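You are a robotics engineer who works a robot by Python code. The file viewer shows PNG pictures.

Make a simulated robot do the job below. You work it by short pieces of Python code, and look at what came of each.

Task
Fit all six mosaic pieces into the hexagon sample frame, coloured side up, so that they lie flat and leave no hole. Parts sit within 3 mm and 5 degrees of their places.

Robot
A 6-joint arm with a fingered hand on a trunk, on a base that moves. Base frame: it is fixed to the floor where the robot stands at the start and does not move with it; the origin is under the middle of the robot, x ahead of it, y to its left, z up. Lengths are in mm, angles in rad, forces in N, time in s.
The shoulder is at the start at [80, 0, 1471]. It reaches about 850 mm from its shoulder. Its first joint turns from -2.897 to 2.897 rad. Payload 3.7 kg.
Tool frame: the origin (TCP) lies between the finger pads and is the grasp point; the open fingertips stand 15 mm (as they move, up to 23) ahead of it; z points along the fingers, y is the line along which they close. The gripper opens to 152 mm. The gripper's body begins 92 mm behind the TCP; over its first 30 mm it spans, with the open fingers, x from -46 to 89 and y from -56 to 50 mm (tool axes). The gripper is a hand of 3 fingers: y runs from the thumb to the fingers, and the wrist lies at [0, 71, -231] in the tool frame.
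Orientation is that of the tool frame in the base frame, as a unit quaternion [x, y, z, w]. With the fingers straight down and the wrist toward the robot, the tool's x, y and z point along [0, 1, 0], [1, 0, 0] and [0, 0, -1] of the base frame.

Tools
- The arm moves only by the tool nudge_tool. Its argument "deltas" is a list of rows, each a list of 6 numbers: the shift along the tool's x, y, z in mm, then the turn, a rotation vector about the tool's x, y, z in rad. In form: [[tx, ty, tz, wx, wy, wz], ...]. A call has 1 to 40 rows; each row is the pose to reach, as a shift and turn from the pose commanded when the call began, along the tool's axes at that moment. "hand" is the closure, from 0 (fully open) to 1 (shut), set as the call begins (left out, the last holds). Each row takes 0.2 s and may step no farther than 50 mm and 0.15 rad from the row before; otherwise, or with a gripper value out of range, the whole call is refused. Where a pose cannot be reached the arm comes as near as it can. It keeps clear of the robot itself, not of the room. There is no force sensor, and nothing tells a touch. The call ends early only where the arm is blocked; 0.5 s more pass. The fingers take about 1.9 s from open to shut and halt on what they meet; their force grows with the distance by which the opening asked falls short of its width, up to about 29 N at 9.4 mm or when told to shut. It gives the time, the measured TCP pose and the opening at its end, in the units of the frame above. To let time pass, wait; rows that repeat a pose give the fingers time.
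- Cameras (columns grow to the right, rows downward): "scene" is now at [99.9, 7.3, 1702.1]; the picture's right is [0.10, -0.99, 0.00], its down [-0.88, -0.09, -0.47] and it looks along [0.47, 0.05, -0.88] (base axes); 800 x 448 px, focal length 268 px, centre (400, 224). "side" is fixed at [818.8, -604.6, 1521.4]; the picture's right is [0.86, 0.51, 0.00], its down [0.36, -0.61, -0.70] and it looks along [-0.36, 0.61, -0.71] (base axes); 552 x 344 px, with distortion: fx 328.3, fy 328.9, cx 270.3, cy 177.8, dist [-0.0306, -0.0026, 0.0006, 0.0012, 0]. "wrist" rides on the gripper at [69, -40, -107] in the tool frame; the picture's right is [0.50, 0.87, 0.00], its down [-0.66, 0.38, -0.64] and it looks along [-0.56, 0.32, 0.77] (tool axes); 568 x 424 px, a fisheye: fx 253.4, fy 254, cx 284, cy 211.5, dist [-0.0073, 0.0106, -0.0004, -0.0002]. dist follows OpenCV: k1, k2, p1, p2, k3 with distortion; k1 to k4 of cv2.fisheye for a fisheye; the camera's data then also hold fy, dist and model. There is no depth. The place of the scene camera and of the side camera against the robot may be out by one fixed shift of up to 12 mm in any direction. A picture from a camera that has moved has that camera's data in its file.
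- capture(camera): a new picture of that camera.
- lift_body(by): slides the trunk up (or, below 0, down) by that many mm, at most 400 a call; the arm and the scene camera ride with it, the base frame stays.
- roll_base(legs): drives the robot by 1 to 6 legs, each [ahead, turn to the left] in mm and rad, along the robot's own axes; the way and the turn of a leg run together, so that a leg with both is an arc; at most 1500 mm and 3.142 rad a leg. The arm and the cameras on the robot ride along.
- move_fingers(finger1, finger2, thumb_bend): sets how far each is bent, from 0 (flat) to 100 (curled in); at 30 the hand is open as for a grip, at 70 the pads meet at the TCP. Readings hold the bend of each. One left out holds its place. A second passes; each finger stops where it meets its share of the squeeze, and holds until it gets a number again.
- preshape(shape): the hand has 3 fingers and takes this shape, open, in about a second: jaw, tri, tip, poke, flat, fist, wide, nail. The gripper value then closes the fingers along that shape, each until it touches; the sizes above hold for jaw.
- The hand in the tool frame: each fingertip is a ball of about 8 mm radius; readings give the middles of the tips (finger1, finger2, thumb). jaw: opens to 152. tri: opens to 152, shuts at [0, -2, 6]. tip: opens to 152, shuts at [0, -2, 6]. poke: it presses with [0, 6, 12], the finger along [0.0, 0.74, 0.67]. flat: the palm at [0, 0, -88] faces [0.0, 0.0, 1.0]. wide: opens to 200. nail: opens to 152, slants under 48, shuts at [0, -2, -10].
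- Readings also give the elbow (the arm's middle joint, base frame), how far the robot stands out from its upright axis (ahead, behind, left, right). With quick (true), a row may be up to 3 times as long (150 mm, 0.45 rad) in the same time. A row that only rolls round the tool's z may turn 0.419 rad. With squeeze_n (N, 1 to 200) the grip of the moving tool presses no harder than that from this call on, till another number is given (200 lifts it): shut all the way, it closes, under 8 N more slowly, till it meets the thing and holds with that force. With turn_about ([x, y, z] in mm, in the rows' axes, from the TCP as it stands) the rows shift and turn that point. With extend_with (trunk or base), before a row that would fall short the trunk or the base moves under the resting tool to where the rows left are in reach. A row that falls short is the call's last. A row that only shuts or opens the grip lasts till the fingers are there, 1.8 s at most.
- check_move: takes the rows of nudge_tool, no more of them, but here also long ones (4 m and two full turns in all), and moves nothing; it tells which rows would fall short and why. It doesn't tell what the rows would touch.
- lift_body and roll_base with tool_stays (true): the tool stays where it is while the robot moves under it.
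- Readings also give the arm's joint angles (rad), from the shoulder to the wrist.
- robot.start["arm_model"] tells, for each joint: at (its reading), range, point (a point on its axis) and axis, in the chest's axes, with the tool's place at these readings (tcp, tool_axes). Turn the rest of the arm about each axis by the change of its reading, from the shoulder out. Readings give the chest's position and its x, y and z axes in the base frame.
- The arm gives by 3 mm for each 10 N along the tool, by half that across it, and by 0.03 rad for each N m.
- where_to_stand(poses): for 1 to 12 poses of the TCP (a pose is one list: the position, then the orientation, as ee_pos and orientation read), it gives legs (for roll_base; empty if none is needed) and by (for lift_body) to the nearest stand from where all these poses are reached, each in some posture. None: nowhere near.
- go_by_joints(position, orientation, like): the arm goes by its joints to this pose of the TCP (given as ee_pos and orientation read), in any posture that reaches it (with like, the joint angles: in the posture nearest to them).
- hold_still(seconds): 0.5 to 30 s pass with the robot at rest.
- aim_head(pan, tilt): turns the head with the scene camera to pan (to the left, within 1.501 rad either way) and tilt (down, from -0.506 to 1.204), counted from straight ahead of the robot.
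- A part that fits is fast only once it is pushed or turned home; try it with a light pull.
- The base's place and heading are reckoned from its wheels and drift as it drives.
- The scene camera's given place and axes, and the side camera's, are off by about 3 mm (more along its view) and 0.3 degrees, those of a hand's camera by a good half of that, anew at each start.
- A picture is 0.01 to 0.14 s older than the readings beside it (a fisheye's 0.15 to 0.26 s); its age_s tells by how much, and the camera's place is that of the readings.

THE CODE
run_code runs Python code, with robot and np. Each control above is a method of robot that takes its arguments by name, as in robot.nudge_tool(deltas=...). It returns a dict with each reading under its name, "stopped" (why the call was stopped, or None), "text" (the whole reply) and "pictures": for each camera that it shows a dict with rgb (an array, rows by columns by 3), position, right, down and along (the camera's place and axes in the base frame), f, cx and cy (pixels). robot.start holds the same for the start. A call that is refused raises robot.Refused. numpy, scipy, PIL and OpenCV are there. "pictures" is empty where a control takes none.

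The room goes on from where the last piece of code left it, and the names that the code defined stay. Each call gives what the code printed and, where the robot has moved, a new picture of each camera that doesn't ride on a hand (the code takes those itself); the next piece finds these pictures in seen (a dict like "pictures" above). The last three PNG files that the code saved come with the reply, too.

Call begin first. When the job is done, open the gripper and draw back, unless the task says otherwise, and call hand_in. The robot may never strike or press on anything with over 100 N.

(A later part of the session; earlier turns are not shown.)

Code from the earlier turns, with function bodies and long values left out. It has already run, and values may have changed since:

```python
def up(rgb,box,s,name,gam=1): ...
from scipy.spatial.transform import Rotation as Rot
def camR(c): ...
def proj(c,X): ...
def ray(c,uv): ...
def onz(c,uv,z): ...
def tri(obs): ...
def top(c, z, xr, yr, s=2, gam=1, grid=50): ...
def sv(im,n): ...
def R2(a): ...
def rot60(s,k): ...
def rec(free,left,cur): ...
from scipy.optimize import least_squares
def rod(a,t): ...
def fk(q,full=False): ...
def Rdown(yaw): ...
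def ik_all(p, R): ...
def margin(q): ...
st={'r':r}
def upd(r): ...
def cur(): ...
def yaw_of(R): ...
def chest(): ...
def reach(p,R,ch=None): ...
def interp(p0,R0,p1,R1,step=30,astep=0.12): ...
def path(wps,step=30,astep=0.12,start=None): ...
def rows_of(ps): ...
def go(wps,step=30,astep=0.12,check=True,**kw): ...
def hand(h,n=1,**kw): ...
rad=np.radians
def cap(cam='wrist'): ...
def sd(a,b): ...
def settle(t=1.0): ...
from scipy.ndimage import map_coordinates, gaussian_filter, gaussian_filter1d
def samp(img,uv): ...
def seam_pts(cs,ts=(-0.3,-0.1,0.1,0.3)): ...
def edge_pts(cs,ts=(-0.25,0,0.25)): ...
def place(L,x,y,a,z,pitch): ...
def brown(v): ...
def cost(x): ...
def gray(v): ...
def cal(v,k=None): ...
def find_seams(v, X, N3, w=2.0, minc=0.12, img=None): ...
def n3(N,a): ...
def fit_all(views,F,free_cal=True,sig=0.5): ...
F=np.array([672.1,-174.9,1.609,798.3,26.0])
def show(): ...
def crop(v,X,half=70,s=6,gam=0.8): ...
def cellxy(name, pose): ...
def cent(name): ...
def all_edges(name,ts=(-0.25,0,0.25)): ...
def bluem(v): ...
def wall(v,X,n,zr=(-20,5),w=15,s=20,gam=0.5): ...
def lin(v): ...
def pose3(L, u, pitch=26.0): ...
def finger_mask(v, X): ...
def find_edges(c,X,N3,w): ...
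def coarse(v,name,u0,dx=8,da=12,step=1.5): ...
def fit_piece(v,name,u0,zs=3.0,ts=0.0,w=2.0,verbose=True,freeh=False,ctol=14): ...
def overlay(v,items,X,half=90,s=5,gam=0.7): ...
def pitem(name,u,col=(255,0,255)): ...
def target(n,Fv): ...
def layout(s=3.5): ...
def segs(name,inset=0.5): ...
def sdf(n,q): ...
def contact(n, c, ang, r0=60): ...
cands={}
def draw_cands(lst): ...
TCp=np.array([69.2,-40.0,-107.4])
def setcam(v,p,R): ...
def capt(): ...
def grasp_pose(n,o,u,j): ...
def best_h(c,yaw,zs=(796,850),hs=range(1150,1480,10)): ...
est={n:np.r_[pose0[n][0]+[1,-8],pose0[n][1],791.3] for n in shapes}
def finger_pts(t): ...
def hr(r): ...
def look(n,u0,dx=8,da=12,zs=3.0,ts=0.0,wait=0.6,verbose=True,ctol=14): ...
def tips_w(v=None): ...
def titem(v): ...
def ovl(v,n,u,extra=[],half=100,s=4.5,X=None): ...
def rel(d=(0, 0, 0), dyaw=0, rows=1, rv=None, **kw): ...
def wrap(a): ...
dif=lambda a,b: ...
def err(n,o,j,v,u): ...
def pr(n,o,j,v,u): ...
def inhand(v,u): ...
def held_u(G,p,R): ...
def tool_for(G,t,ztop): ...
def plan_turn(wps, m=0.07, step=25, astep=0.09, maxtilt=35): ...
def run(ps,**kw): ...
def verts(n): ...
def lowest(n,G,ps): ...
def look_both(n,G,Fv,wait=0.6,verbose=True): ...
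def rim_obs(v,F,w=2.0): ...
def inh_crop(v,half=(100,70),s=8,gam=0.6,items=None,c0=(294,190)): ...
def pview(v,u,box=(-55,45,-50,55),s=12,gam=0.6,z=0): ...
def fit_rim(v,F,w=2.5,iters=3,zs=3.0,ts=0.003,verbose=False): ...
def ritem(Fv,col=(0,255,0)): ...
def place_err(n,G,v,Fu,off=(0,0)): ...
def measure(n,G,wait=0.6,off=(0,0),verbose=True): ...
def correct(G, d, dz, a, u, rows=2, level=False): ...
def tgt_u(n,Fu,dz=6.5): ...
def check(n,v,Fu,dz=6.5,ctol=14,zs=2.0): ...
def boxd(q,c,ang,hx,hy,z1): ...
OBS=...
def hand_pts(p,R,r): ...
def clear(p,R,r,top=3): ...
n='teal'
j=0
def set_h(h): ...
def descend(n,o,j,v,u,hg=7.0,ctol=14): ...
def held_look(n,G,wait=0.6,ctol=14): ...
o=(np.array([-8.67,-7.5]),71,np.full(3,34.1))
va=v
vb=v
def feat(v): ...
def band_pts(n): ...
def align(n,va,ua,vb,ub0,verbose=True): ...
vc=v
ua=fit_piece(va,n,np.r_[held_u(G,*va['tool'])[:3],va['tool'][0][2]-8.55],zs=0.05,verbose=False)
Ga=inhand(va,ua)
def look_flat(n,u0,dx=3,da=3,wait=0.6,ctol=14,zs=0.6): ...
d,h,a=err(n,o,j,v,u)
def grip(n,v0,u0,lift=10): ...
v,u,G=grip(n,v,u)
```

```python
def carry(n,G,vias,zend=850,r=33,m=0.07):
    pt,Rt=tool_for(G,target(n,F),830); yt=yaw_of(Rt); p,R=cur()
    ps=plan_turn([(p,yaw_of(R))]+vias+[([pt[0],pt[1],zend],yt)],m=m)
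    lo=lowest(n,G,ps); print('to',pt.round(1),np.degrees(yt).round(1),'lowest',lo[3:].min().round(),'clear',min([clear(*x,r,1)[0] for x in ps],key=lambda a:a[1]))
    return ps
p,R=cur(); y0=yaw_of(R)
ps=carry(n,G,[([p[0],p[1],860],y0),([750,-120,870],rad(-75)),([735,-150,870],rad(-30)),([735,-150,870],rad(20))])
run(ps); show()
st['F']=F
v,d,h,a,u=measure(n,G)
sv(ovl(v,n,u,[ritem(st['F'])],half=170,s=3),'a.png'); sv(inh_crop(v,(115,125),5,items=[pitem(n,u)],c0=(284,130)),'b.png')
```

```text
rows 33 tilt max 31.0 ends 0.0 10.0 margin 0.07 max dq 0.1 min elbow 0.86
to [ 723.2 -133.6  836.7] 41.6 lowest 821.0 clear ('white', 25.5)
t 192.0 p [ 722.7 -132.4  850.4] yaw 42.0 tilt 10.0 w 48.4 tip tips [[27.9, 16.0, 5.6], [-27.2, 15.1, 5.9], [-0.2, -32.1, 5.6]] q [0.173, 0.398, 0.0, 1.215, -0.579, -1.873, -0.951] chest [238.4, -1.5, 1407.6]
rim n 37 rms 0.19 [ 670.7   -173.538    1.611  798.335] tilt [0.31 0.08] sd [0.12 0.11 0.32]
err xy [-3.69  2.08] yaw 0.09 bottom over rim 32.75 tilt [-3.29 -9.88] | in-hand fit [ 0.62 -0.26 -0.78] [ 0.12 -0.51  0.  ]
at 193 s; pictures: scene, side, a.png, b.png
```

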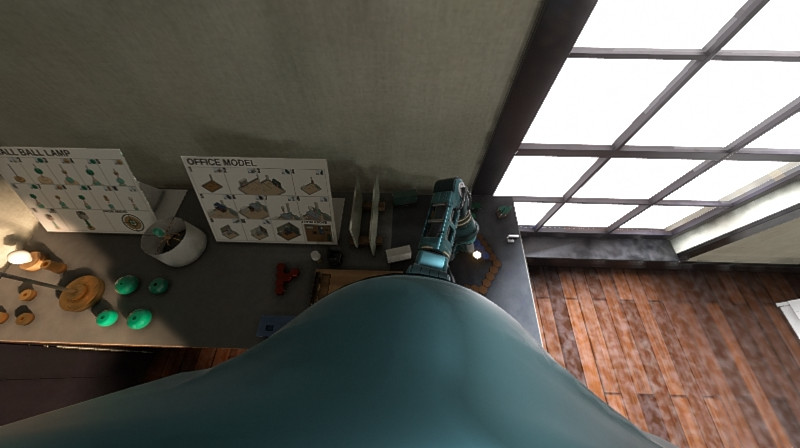

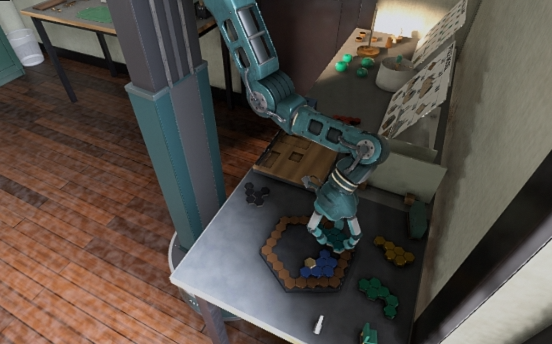

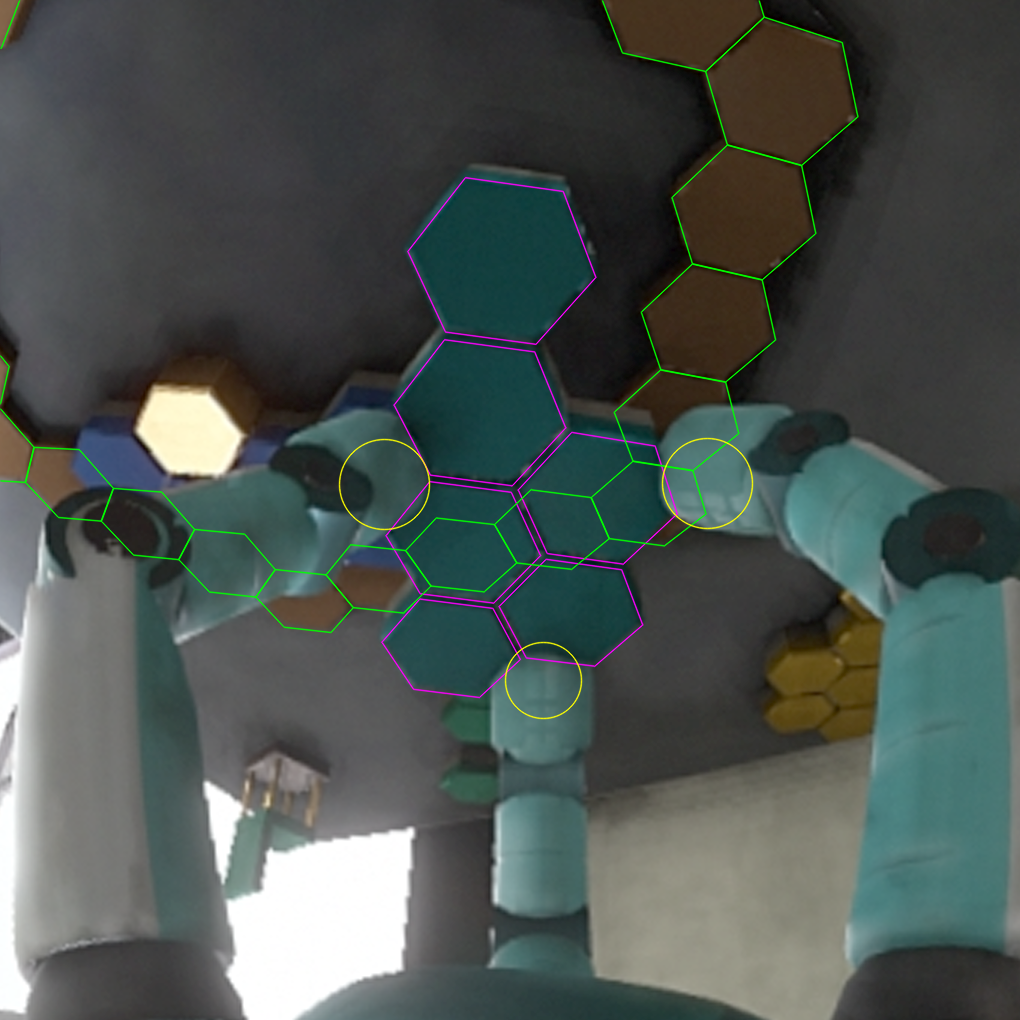

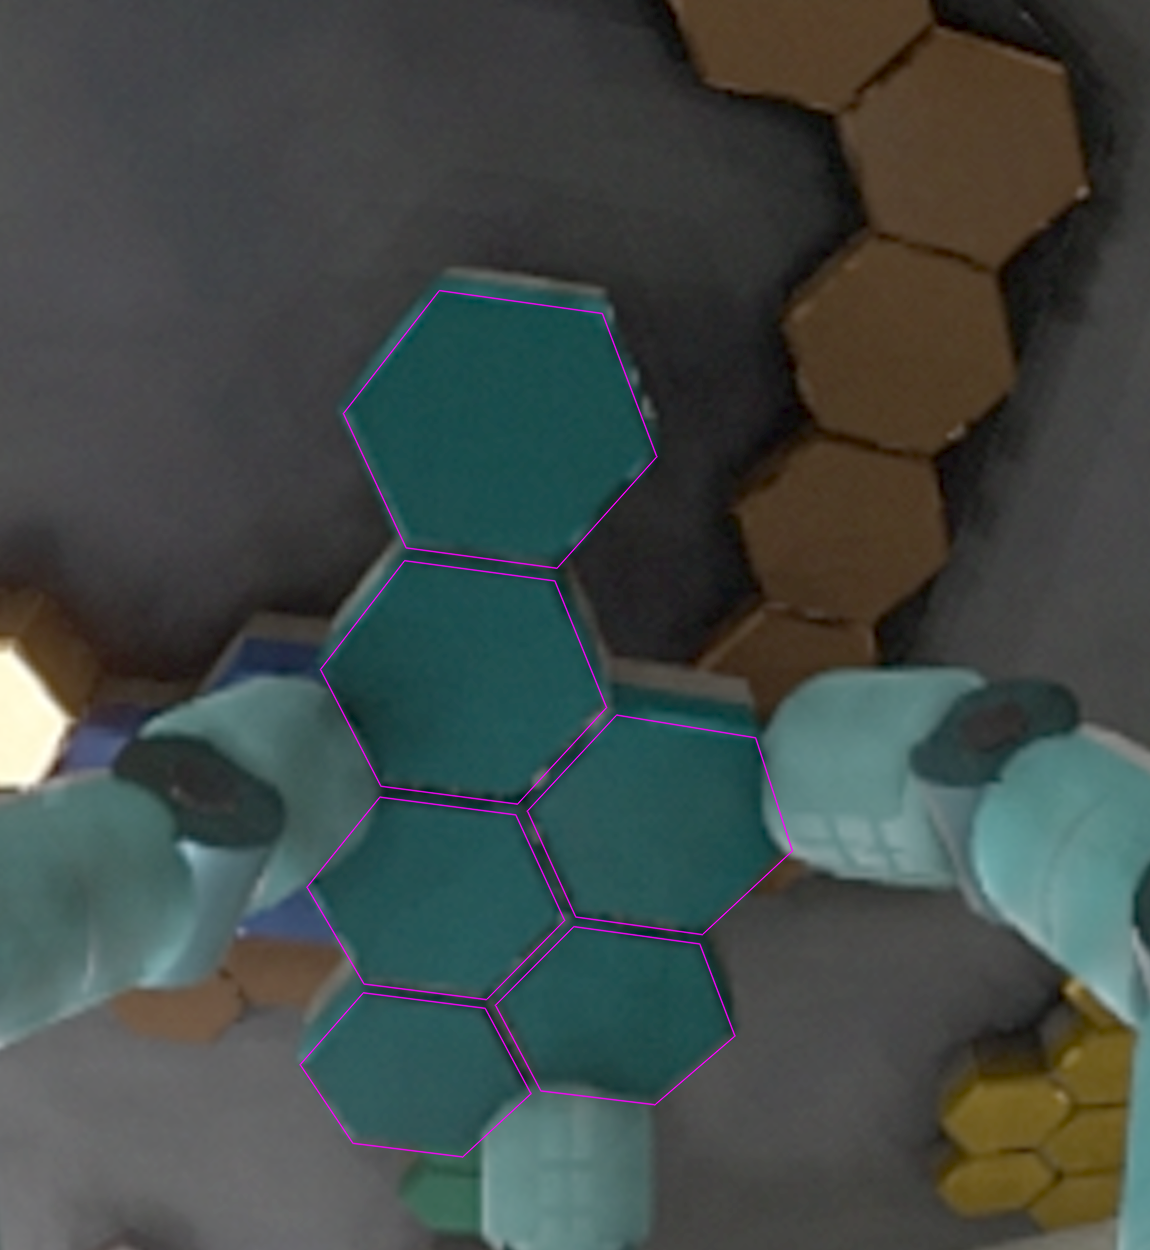

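```python
pt,Rt=tool_for(G,target(n,st['F']),830); cp,cR=chest()
for H in range(1400,1460,10): print(H,[round(reach([pt[0],pt[1],z],Rdown(yaw_of(Rt)),(np.r_[cp[:2],H],cR))[0],2) for z in (810,820,830,850)],reach([pt[0],pt[1],810],Rdown(yaw_of(Rt)),(np.r_[cp[:2],H],cR))[1])
set_h(1428); show()
go([([pt[0],pt[1],828],Rdown(yaw_of(Rt)))],step=8,astep=0.04)
v,d,h,a,u=measure(n,G); show()
sv(ovl(v,n,u,[ritem(st['F'])],half=170,s=3),'a.png')
```

```text
1400 [np.float64(0.22), np.float64(0.18), np.float64(0.13), np.float64(0.06)] [ 0.18197941  0.58246463  0.75885773 -0.54560361 -1.78247746 -0.9043378 ]
1410 [np.float64(0.28), np.float64(0.22), np.float64(0.18), np.float64(0.09)] [ 0.18198075  0.60669254  0.67173009 -0.53953074 -1.72860355 -0.87130644]
1420 [np.float64(0.34), np.float64(0.28), np.float64(0.22), np.float64(0.13)] [ 0.18198209  0.64174836  0.56049932 -0.53462582 -1.66314217 -0.83203832]
1430 [np.float64(0.34), np.float64(0.34), np.float64(0.28), np.float64(0.18)] [ 0.18198343  0.70867485  0.37683457 -0.53212029 -1.56258568 -0.77266331]
1440 [-9, np.float64(0.34), np.float64(0.34), np.float64(0.22)] None
1450 [-9, -9, np.float64(0.34), np.float64(0.28)] None
t 193.7 p [ 724.2 -134.3  847.9] yaw 42.0 tilt 10.0 w 48.4 tip tips [[27.9, 16.0, 5.6], [-27.2, 15.1, 5.9], [-0.2, -32.1, 5.6]] q [0.175, 0.407, 0.0, 1.124, -0.567, -1.803, -0.902] chest [238.2, -0.9, 1427.7]
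rim n 44 rms 0.23 [ 670.487 -174.025    1.61   798.   ] tilt [-0.14 -0.2 ] sd [0.05 0.09 0.16]
err xy [-0.5  -0.53] yaw 0.01 bottom over rim 15.32 tilt [-0.5  -0.29] | in-hand fit [-0.17 -0.15 -0.05] [ 0.17 -0.3   0.11]
t 195.8 p [ 721.4 -131.6  829.4] yaw 41.7 tilt 0.4 w 48.4 tip tips [[27.9, 16.0, 5.6], [-27.2, 15.1, 5.9], [-0.2, -32.1, 5.6]] q [0.18, 0.618, 0.0, 0.646, -0.541, -1.719, -0.862] chest [237.6, -1.9, 1430.1]
at 196 s; pictures: scene, side, a.png
```

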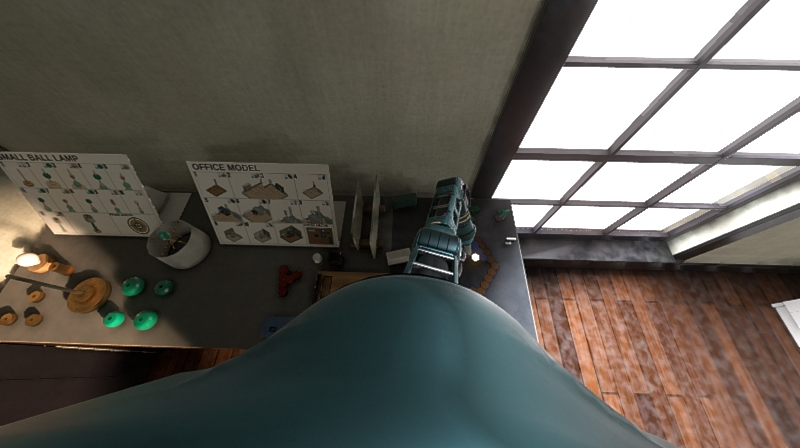

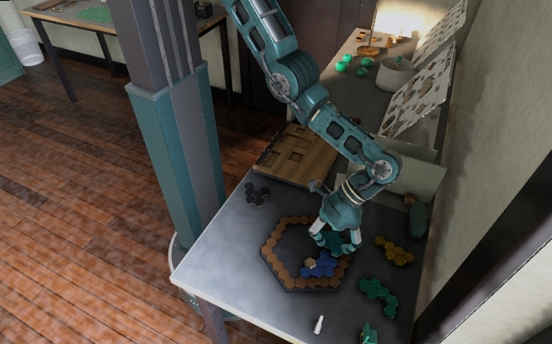

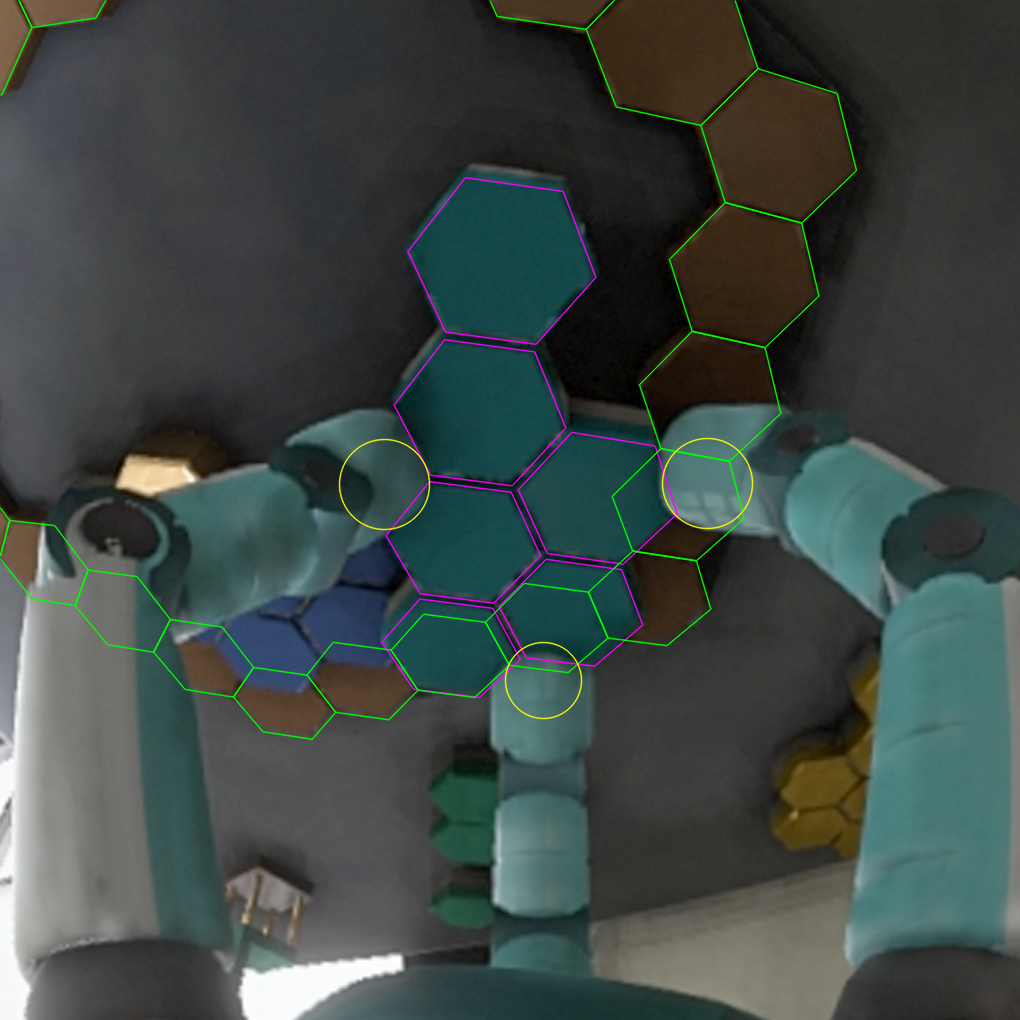

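```python
set_h(1415); v,d,h,a,u=measure(n,G); show()
correct(G,d,10.5-h,a,u,rows=3,level=True); v,d,h,a,u=measure(n,G)
if np.linalg.norm(d)>0.6: correct(G,d*0.8,0,a,u); v,d,h,a,u=measure(n,G)
correct(G,d*0.7,4-h,a*0.7,u,rows=5); v,d,h,a,u=measure(n,G); show()
sv(inh_crop(v,(135,125),5,items=[pitem(n,u),ritem(st['F'])],c0=(284,140)),'a.png')
```

```text
rim n 44 rms 0.29 [ 670.772 -173.927    1.611  798.094] tilt [-0.18 -0.26] sd [0.05 0.1  0.18]
err xy [-0.28  0.32] yaw 0.01 bottom over rim 15.27 tilt [-0.49 -0.32] | in-hand fit [-0.19 -0.22 -0.06] [-0.1  -0.83 -0.  ]
t 197.4 p [ 721.7 -132.1  830.4] yaw 41.7 tilt 0.4 w 48.4 tip tips [[27.9, 16.0, 5.6], [-27.2, 15.1, 5.9], [-0.2, -32.1, 5.6]] q [0.182, 0.579, 0.0, 0.785, -0.552, -1.805, -0.916] chest [237.1, -1.8, 1413.6]
rim n 46 rms 0.23 [ 671.139 -173.623    1.61   797.142] tilt [-0.03 -0.22] sd [0.05 0.09 0.14]
err xy [ 0.27 -0.09] yaw 0.01 bottom over rim 10.65 tilt [ 0.13 -0.26] | in-hand fit [ 0.97 -0.86 -2.32] [ 0.44 -2.19 -0.13]
rim n 45 rms 0.31 [ 669.973 -173.406    1.611  797.591] tilt [-0.   -0.25] sd [0.06 0.1  0.17]
err xy [ 0.09 -0.01] yaw 0.01 bottom over rim 3.71 tilt [ 0.13 -0.26] | in-hand fit [-0.27 -0.26  0.05] [-0.55 -0.72  0.01]
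t 201.2 p [ 719.8 -131.3  818.1] yaw 41.7 tilt 0.3 w 48.4 tip tips [[27.9, 16.0, 5.6], [-27.2, 15.1, 5.9], [-0.2, -32.1, 5.6]] q [0.185, 0.606, 0.0, 0.689, -0.538, -1.745, -0.885] chest [237.0, -1.8, 1413.6]
at 201 s; pictures: scene, side, a.png
```

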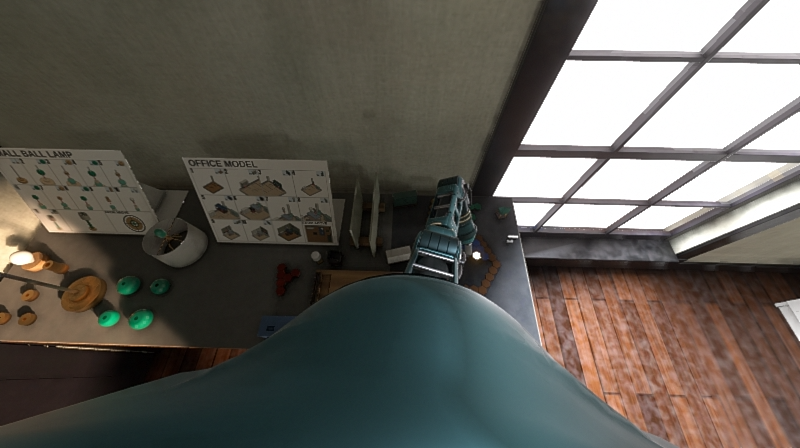

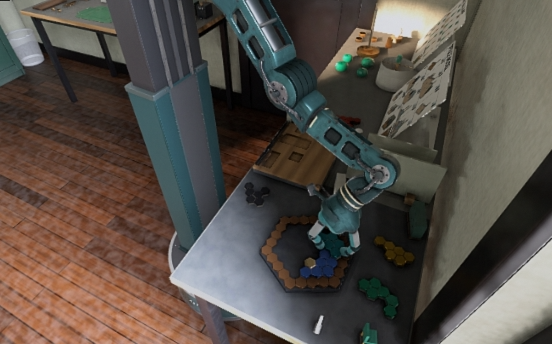

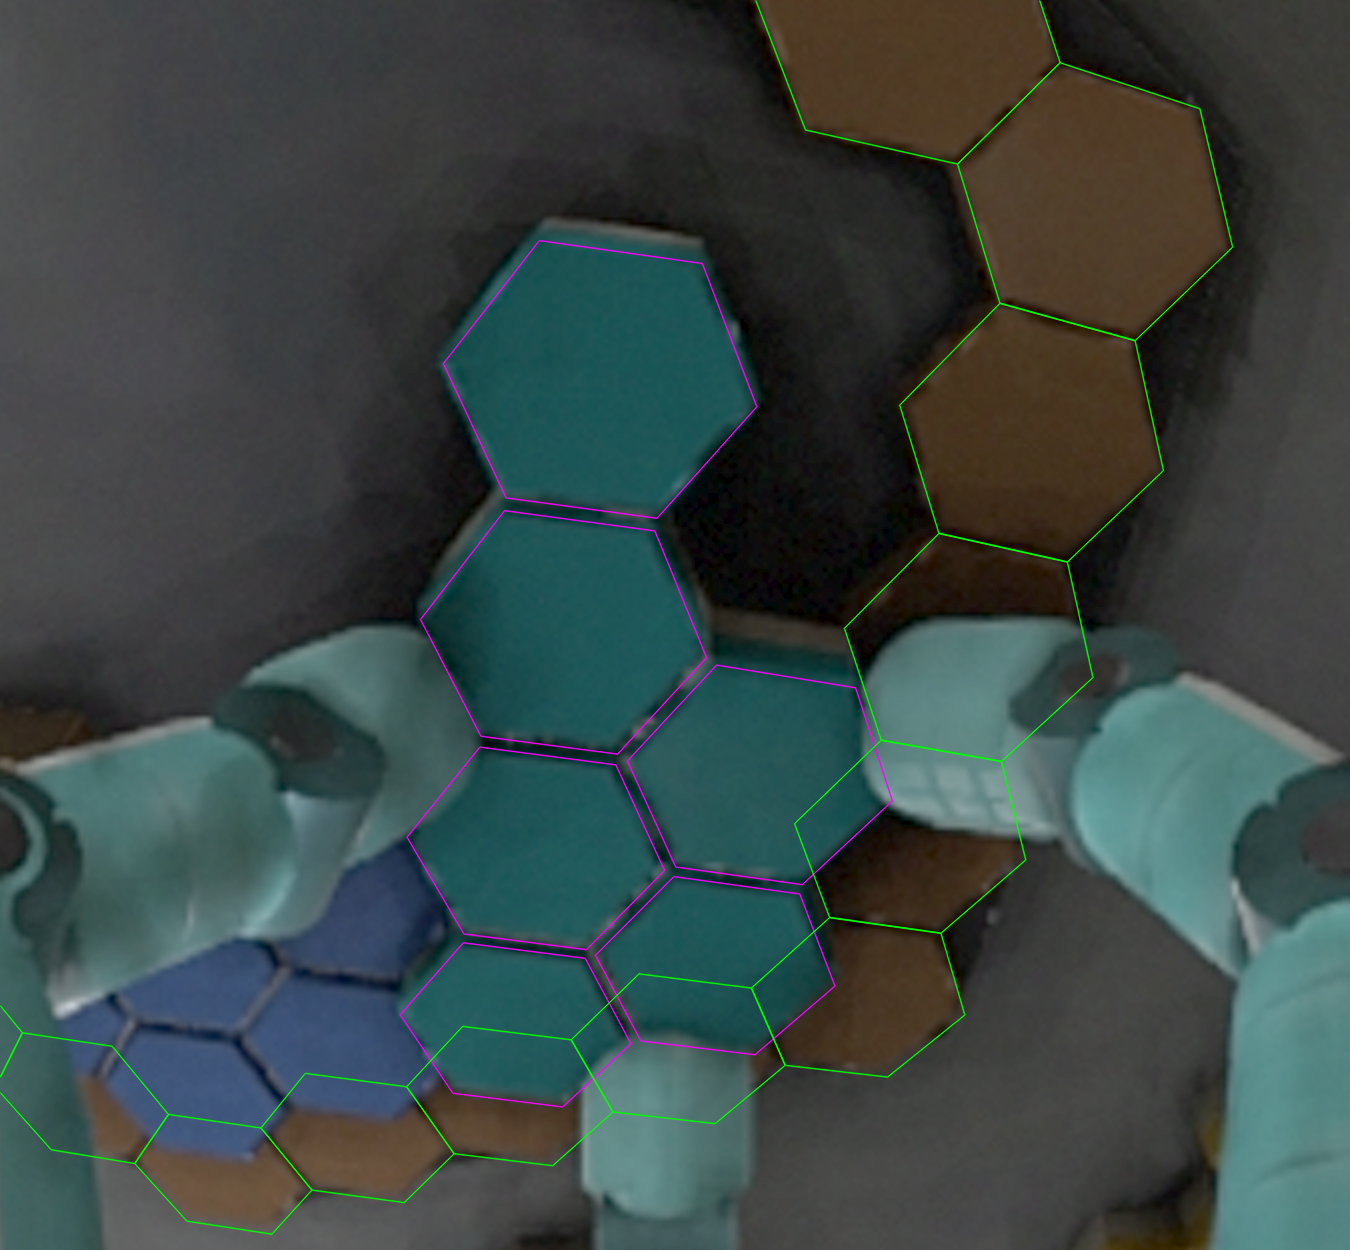

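```python
correct(G,d*0,-0.6-h,0,u,rows=4); v,d,h,a,u=measure(n,G); show()
def release(n,r=39,open_to=0.2):
    hand(hr(r),3); settle(0.6); va=capt()
    rel([0,0,20],rows=4); rel([0,0,10],rows=2,hand=open_to); hand(open_to); settle(0.6); v=capt(); Fu=fit_rim(v,st['F'],verbose=True); st['F']=Fu
    return va,v,Fu
def check(n,v,Fu,dz=6.4,ctol=14):
    t=tgt_u(n,Fu,dz); t[4:6]=Fu[4:6]; u=fit_piece(v,n,t,zs=0.1,ts=0.0,verbose=False,ctol=ctol); k=len(v['fit_'+n][1])
    u2=fit_piece(v,n,u,zs=3,ts=0.03,verbose=False,ctol=ctol,w=1.2)
    print(n,'flat fit off',(u[:2]-t[:2]).round(2),'yaw %.2f'%np.degrees(u[2]-t[2]),'n',k,'| free: top over rim %.2f'%(u2[3]-t[3]+dz),'tilt',np.degrees(u2[4:6]).round(1)); return u
if h<1.0:
    va,v,Fu=release(n); u=check(n,v,Fu); ub=check('blue',v,Fu)
    sv(ovl(v,n,u,[ritem(Fu)],half=130,s=5),'a.png'); sv(inh_crop(va,(135,125),4,c0=(284,140)),'b.png')
```

```text
rim n 42 rms 0.32 [ 671.32  -174.948    1.609  798.128] tilt [-0.07 -0.14] sd [0.07 0.11 0.2 ]
err xy [-0.15  0.23] yaw 0.02 bottom over rim 0.46 tilt [-0.07 -0.5 ] | in-hand fit [ 0.05 -0.37 -0.25] [-0.69 -0.24  0.4 ]
t 203.1 p [ 721.9 -132.7  815.3] yaw 41.6 tilt 0.3 w 48.5 tip tips [[27.9, 16.0, 5.6], [-27.2, 15.1, 5.9], [-0.2, -32.1, 5.6]] q [0.185, 0.614, 0.0, 0.663, -0.538, -1.726, -0.874] chest [236.9, -0.3, 1414.9]
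rim n 59 rms 0.26 [ 670.737 -174.557    1.61   797.563] tilt [ 0.03 -0.16] sd [0.06 0.08 0.19]
teal flat fit off [-0.33 -0.75] yaw 1.34 n 105 | free: top over rim 9.80 tilt [2.1 0.3]
blue flat fit off [ 0.96 -1.24] yaw 0.96 n 79 | free: top over rim 10.07 tilt [1.5 1.1]
at 209 s; pictures: scene, side, a.png, b.png
```

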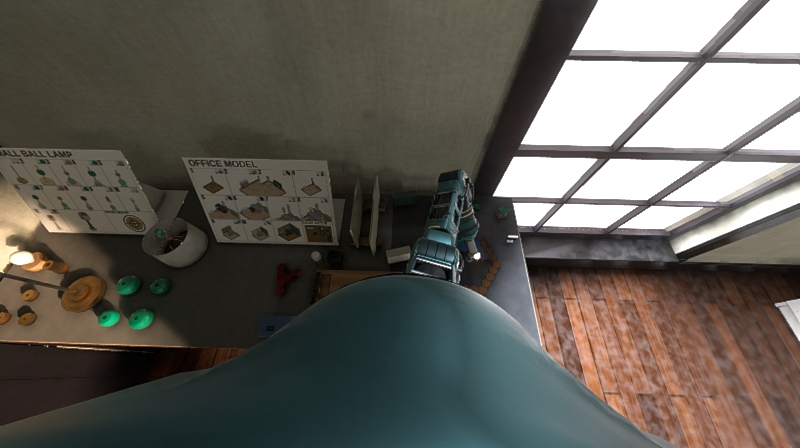

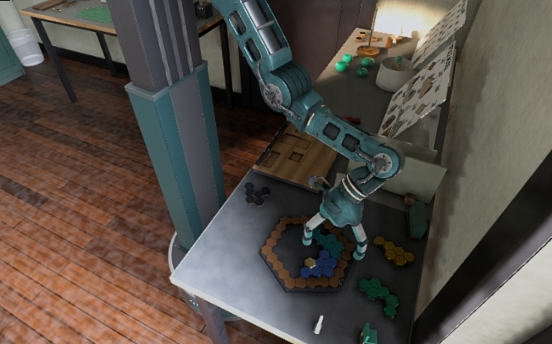

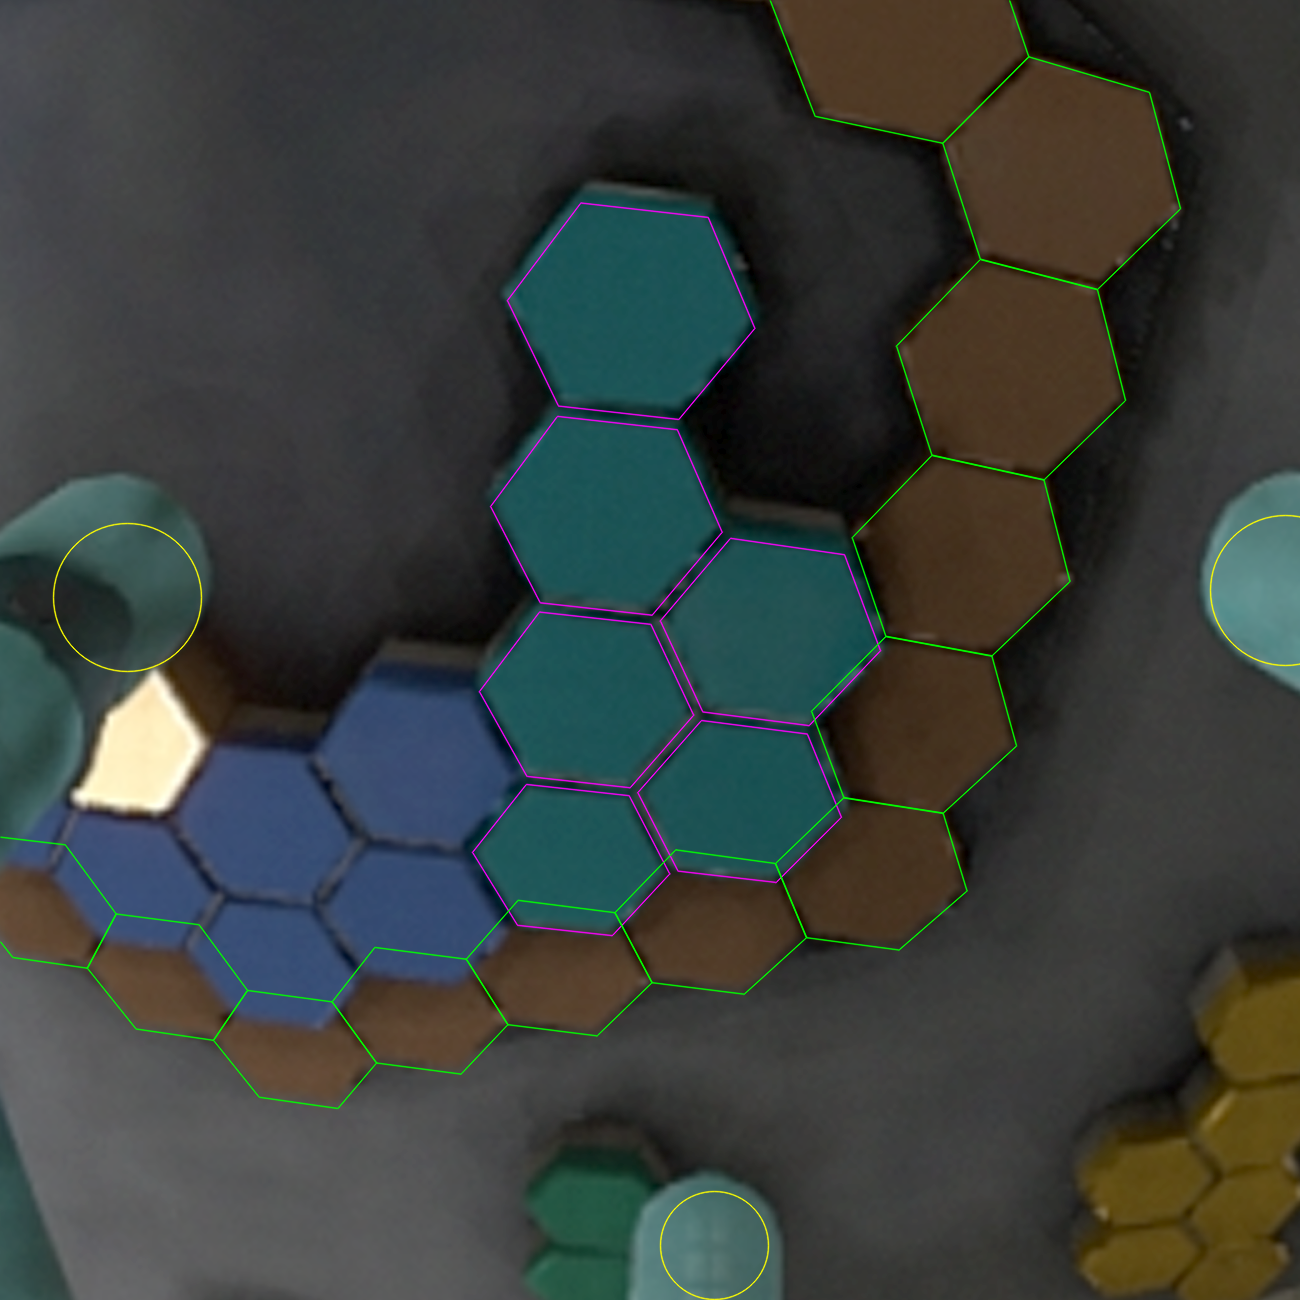

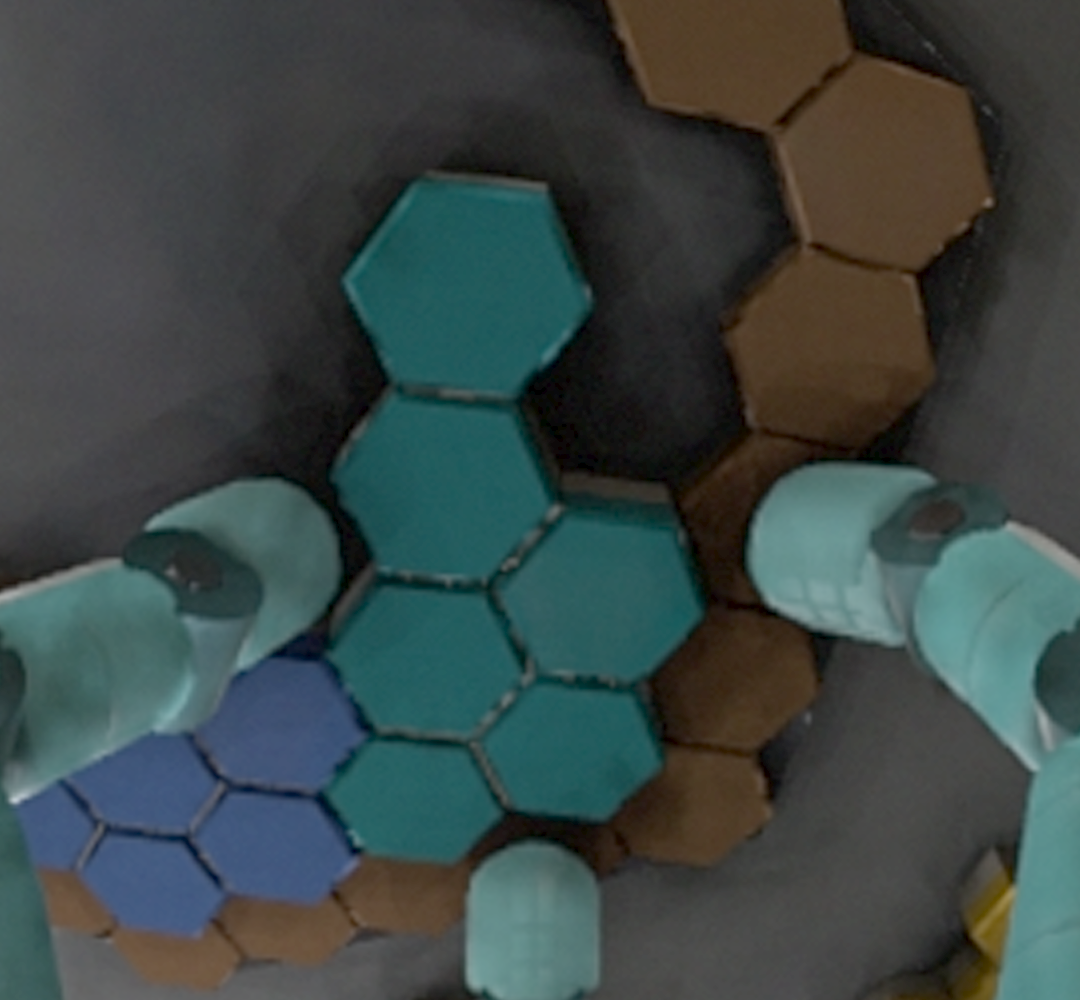

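```python
OBS['wall']=(np.array([1031,0]),rad(4),100,900,3000)
n='green'; o=cands[n][3]; j=2
c0=np.array([[-10.83,3.75]]); 
for ad in (46,49,50): print(ad,np.array([contact(n,c0,rad(ad+120*k))[0] for k in range(3)]).round(1))
o=(c0[0],49,np.full(3,34.1))
c,y=grasp_pose(n,o,est[n],j); print(c,np.degrees(y),clear([c[0],c[1],798],Rdown(y),40),best_h(c,y,(796,850)))
cp,cR=chest()
for H in range(1180,1300,20): print(H,[round(reach([c[0],c[1],z],Rdown(y),(np.r_[cp[:2],H],cR))[0],2) for z in (796,820,850)],reach([c[0],c[1],796],Rdown(y),(np.r_[cp[:2],H],cR))[1])
p,R=cur()
run(plan_turn([(p,yaw_of(R)),([735,-150,875],rad(80)),([760,-170,875],rad(115))]),hand=hr(40))
set_h(1310); show()
go([([825,-185,865],Rdown(rad(110)))]); set_h(1235); show()
go([([c[0],c[1],840],Rdown(y))],step=12)
v,u=look_flat(n,est[n],5,6); pr(n,o,j,v,u); show()
sv(ovl(v,n,u,half=170,s=4),'a.png')
```

```text
46 [34.6 34.4 34.6]
49 [34.2 34.  34.2]
50 [34.1 33.9 34.1]
[ 856.60785144 -186.08615447] 84.1079811049556 [('wall', 16.8), ('chair2', 34.4), ('small', 78.1)] (1150, 1260, np.float64(0.38))
1180 [np.float64(0.34), np.float64(0.28), np.float64(0.22)] [ 0.20853368  0.93492076  0.84852501 -0.6974156  -1.6667461  -1.78784527]
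1200 [np.float64(0.39), np.float64(0.33), np.float64(0.26)] [ 0.20853368  0.9301992   0.78269476 -0.69429162 -1.61258527 -1.74251993]
1220 [np.float64(0.46), np.float64(0.38), np.float64(0.31)] [ 0.20853368  0.93390613  0.6990465  -0.69372235 -1.55111896 -1.69139625]
1240 [np.float64(0.53), np.float64(0.44), np.float64(0.36)] [ 0.20853368  0.95135573  0.58553172 -0.69720601 -1.47733744 -1.62976306]
1260 [np.float64(0.35), np.float64(0.51), np.float64(0.41)] [ 0.20853368  1.00688307  0.38640087 -0.71110446 -1.36780205 -1.53581781]
1280 [-9, np.float64(0.41), np.float64(0.48)] None
rows 15 tilt max 0.0 ends 0.0 0.0 margin 0.16 max dq 0.09 min elbow 0.94
t 214.3 p [ 761.4 -168.6  873.5] yaw 115.0 tilt 0.2 w 63.4 tip tips [[34.4, 20.0, 6.4], [-33.8, 20.3, 5.5], [0.7, -39.9, 6.2]] q [0.25, 0.445, 0.0, 1.597, -0.518, -1.559, -2.381] chest [236.8, -1.2, 1311.2]
t 217.0 p [ 824.5 -185.6  867.1] yaw 110.4 tilt 0.4 w 63.4 tip tips [[34.4, 20.0, 6.4], [-33.8, 20.3, 5.5], [0.7, -39.9, 6.2]] q [0.239, 0.726, 0.0, 1.347, -0.567, -1.628, -2.332] chest [237.6, -0.5, 1235.0]
h 48.82 dxy [-0.01 -0.96] dyaw 0.08 ztop 790.7 tilt [0. 0.] tips z [6.4 5.5 6.2] r [39.8 39.4 39.9]
t 218.8 p [ 856.6 -185.9  839.6] yaw 83.8 tilt 0.4 w 63.4 tip tips [[34.4, 20.0, 6.4], [-33.8, 20.3, 5.5], [0.7, -39.9, 6.2]] q [0.211, 0.941, 0.0, 0.796, -0.691, -1.635, -1.758] chest [237.7, -0.5, 1235.0]
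at 219 s; pictures: scene, side, a.png
```

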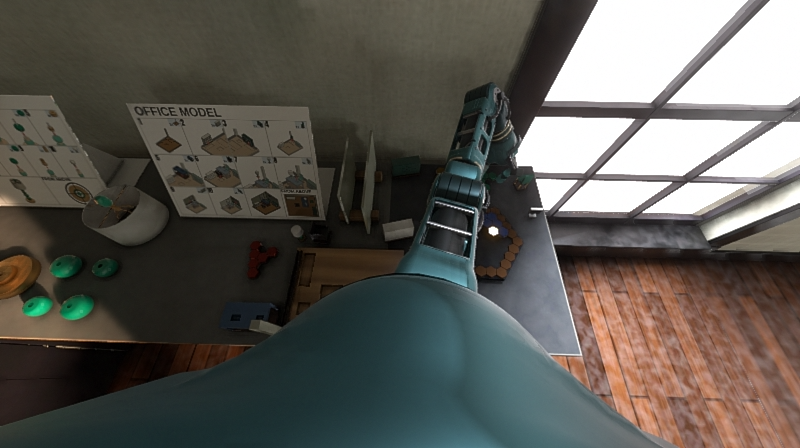

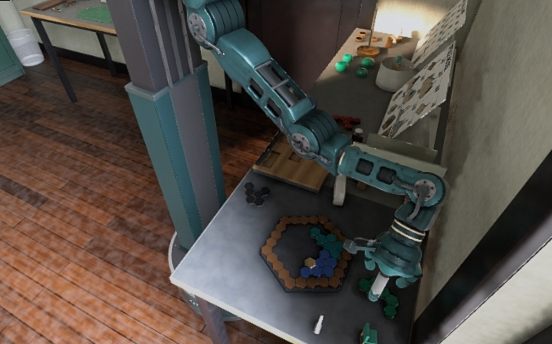

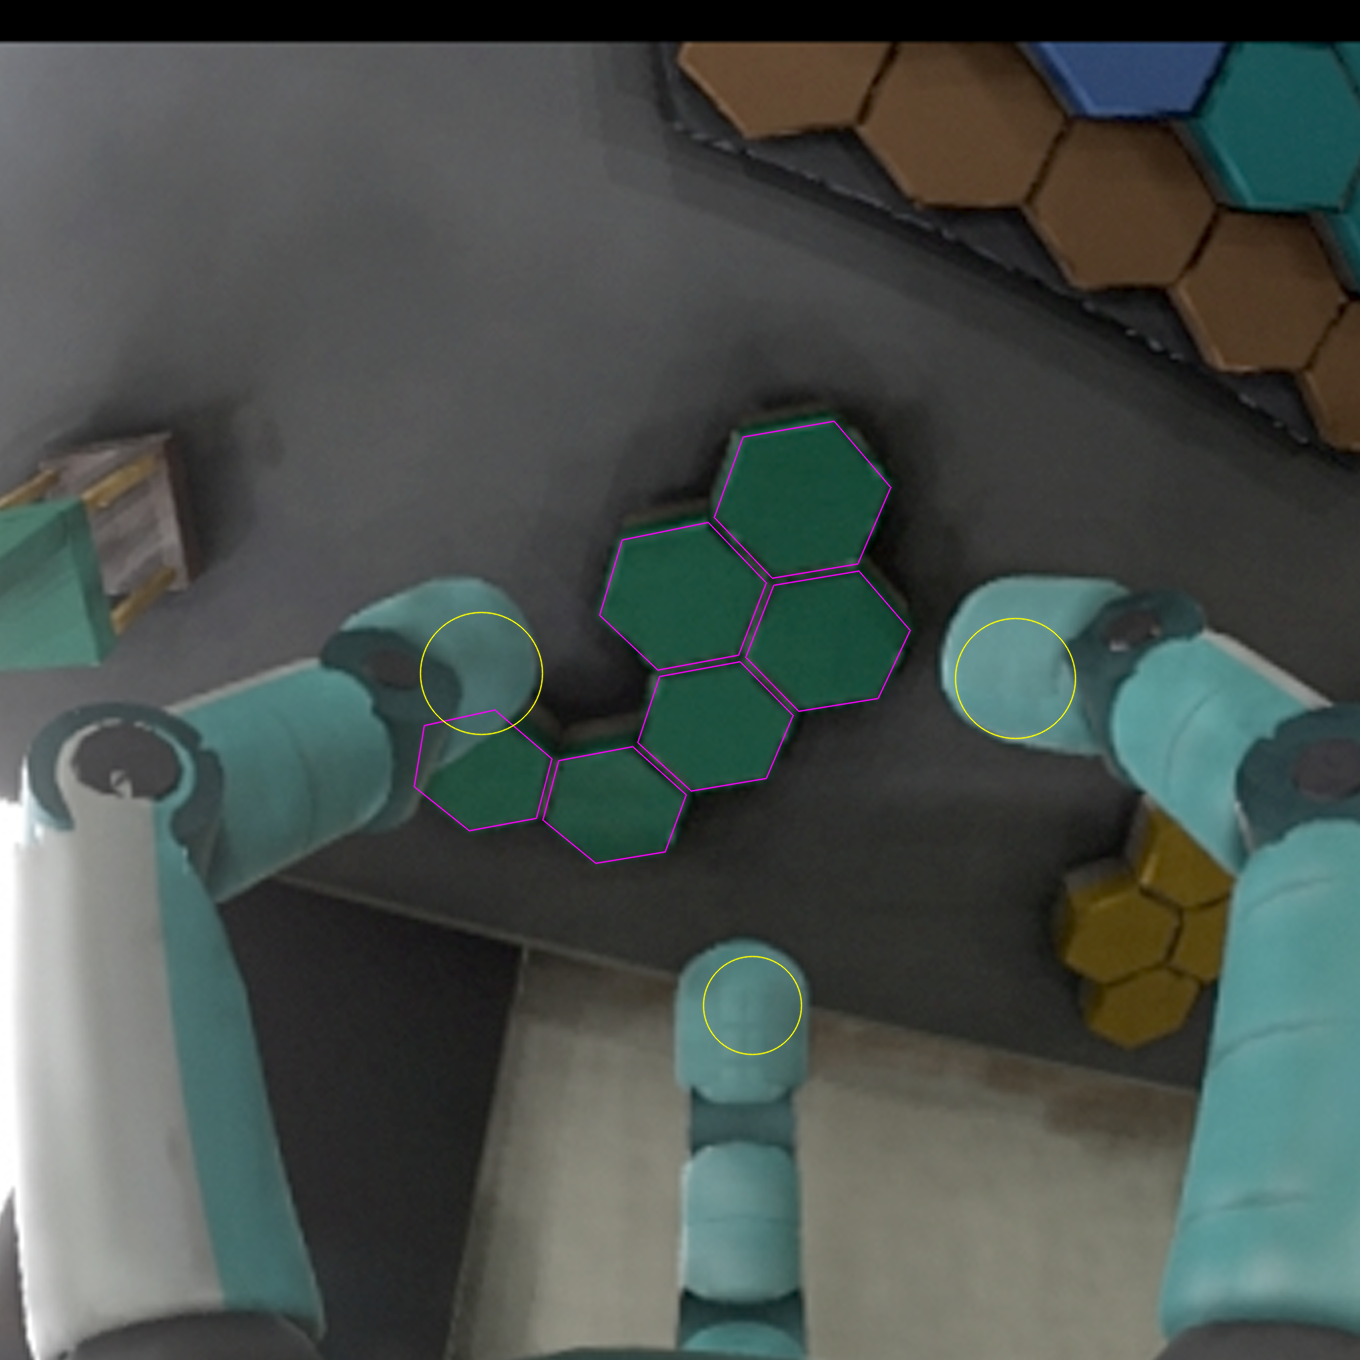

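```python
def descend(n,o,j,v,u,hg=7.0,ctol=14):
    d,h,a=err(n,o,j,v,u); rel(np.r_[d,20-h],a,rows=4)
    v,u=look_flat(n,u,2,3,ctol=ctol); pr(n,o,j,v,u)
    d,h,a=err(n,o,j,v,u); rel(np.r_[d,hg-h],a,rows=4)
    v,u=look_flat(n,u,0,ctol=ctol); pr(n,o,j,v,u)
    for k in range(3):
        d,h,a=err(n,o,j,v,u)
        if h>hg+0.35 or h<hg-0.8 or np.linalg.norm(d)>1.3:
            rel(np.r_[d*0.6,hg-0.2-h],a*0.6); v,u=look_flat(n,u,0,ctol=ctol); pr(n,o,j,v,u)
    return v,u
v,u=descend(n,o,j,v,u,hg=6.8); show()
v,u,G=grip(n,v,u); vg,ug_=v,u
```

```text
h 19.01 dxy [-0.26  0.46] dyaw 0.44 ztop 791.7 tilt [-0. -0.] tips z [6.4 5.5 6.2] r [39.8 39.4 39.9]
h 6.34 dxy [-0.62 -0.09] dyaw -0.20 ztop 791.2 tilt [-0.  0.] tips z [6.4 5.5 6.2] r [39.8 39.4 39.9]
t 222.5 p [ 856.9 -187.8  797. ] yaw 84.3 tilt 0.4 w 63.4 tip tips [[34.4, 20.0, 6.4], [-33.8, 20.3, 5.5], [0.7, -39.9, 6.2]] q [0.211, 0.955, 0.0, 0.611, -0.691, -1.496, -1.656] chest [237.6, -0.5, 1235.0]
align rms 3.01 of 3.83 gain 0.8 moved on closing [-0.27 -0.54 -0.17] [-0.63 -0.4   0.15]
G [-8.3  -7.78  6.15] tips r [33.3 31.4 32.1]
align rms 1.25 of 3.71 gain 0.97 moved on lifting [-0.05  0.02  0.1 ] [ 0.17 -0.13  0.08]
at 227 s; pictures: scene, side, a.png
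```

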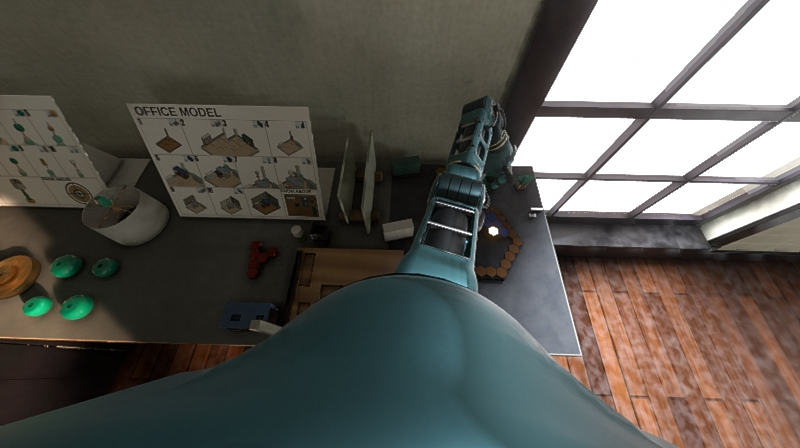

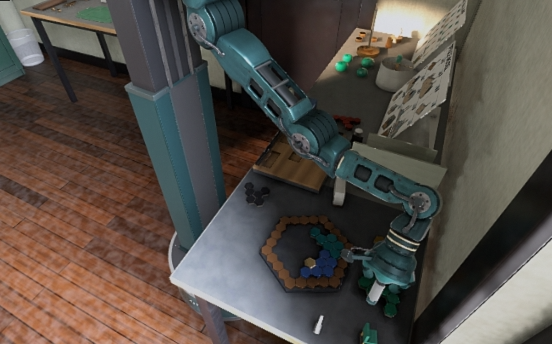

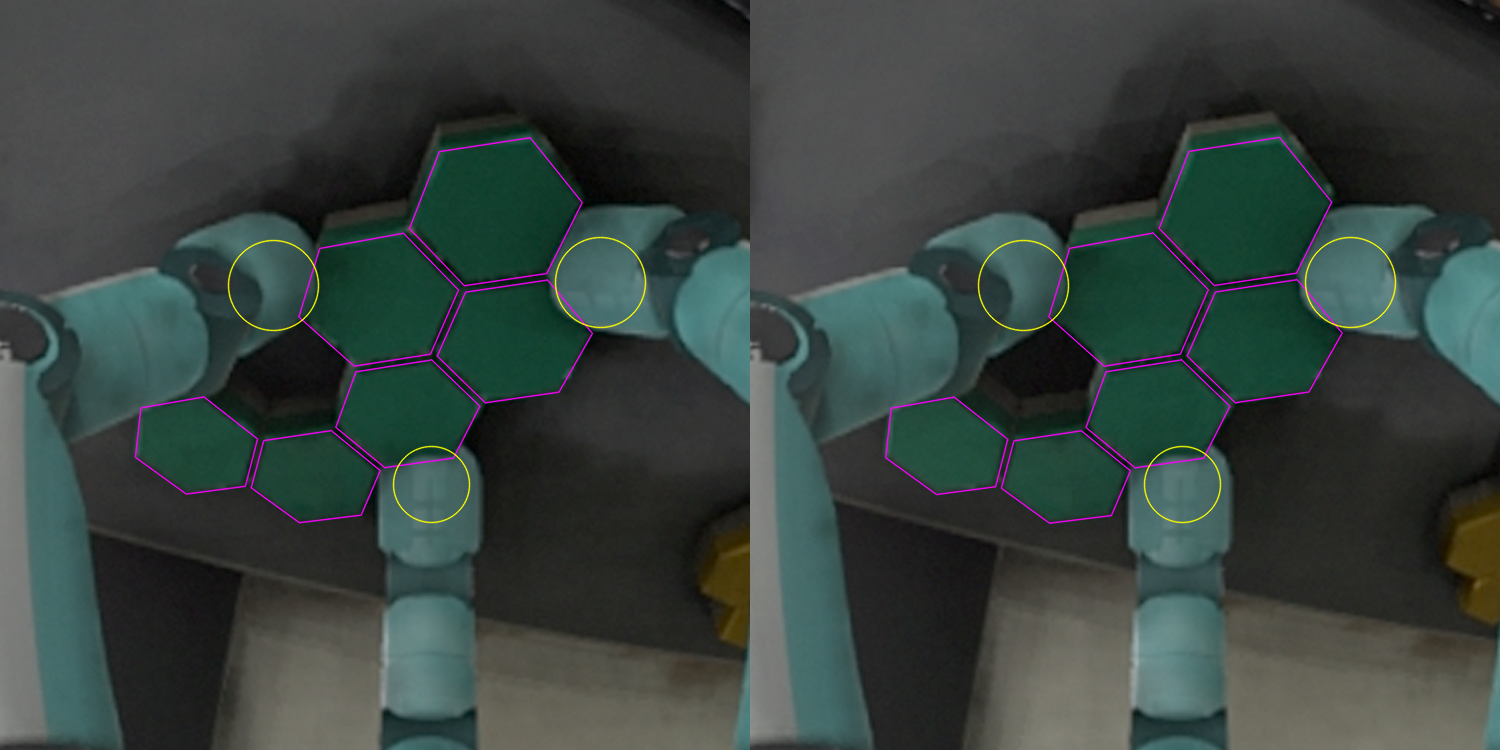

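```python
p,R=cur(); y0=yaw_of(R)
run(plan_turn([(p,y0),([p[0]-10,p[1],850],y0),([790,-175,855],rad(120))]))
set_h(1330)
ps=carry(n,G,[([720,-150,855],rad(135))],zend=845); run(ps)
set_h(1400); show()
st['F']=F
v,d,h,a,u=measure(n,G)
ut=check('teal',v,st['F']); ub=check('blue',v,st['F'])
sv(ovl(v,n,u,[ritem(st['F']),pitem('teal',ut,(255,255,0)),pitem('blue',ub,(255,255,0))],half=190,s=3),'a.png')
```

```text
rows 9 tilt max 0.0 ends 0.0 0.0 margin 0.31 max dq 0.12 min elbow 0.84
rows 7 tilt max 0.0 ends 0.0 0.0 margin 0.2 max dq 0.13 min elbow 1.54
to [ 640.1 -123.3  836.4] 141.9 lowest 828.0 clear ('white', 68.9)
t 234.8 p [ 641.1 -122.4  844.9] yaw 142.1 tilt 0.5 w 48.1 tip tips [[28.8, 16.7, 6.2], [-27.4, 15.4, 5.9], [0.1, -32.1, 6.2]] q [0.279, -0.052, 0.0, 1.819, -0.276, -1.122, -2.723] chest [236.6, -0.1, 1401.9]
rim n 31 rms 0.16 [ 671.767 -173.971    1.608  796.829] tilt [0.03 0.13] sd [0.24 0.05 0.26]
err xy [-1.39  0.74] yaw -0.16 bottom over rim 32.31 tilt [-0.47 -0.32] | in-hand fit [-0.05 -0.2   0.01] [-0.59  0.78 -0.71]
teal flat fit off [-0.24 -0.12] yaw 2.10 n 33 | free: top over rim 11.98 tilt [0.9 4. ]
blue flat fit off [0.84 0.01] yaw 0.05 n 91 | free: top over rim 7.99 tilt [0.2 0.6]
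at 235 s; pictures: scene, side, a.png
```

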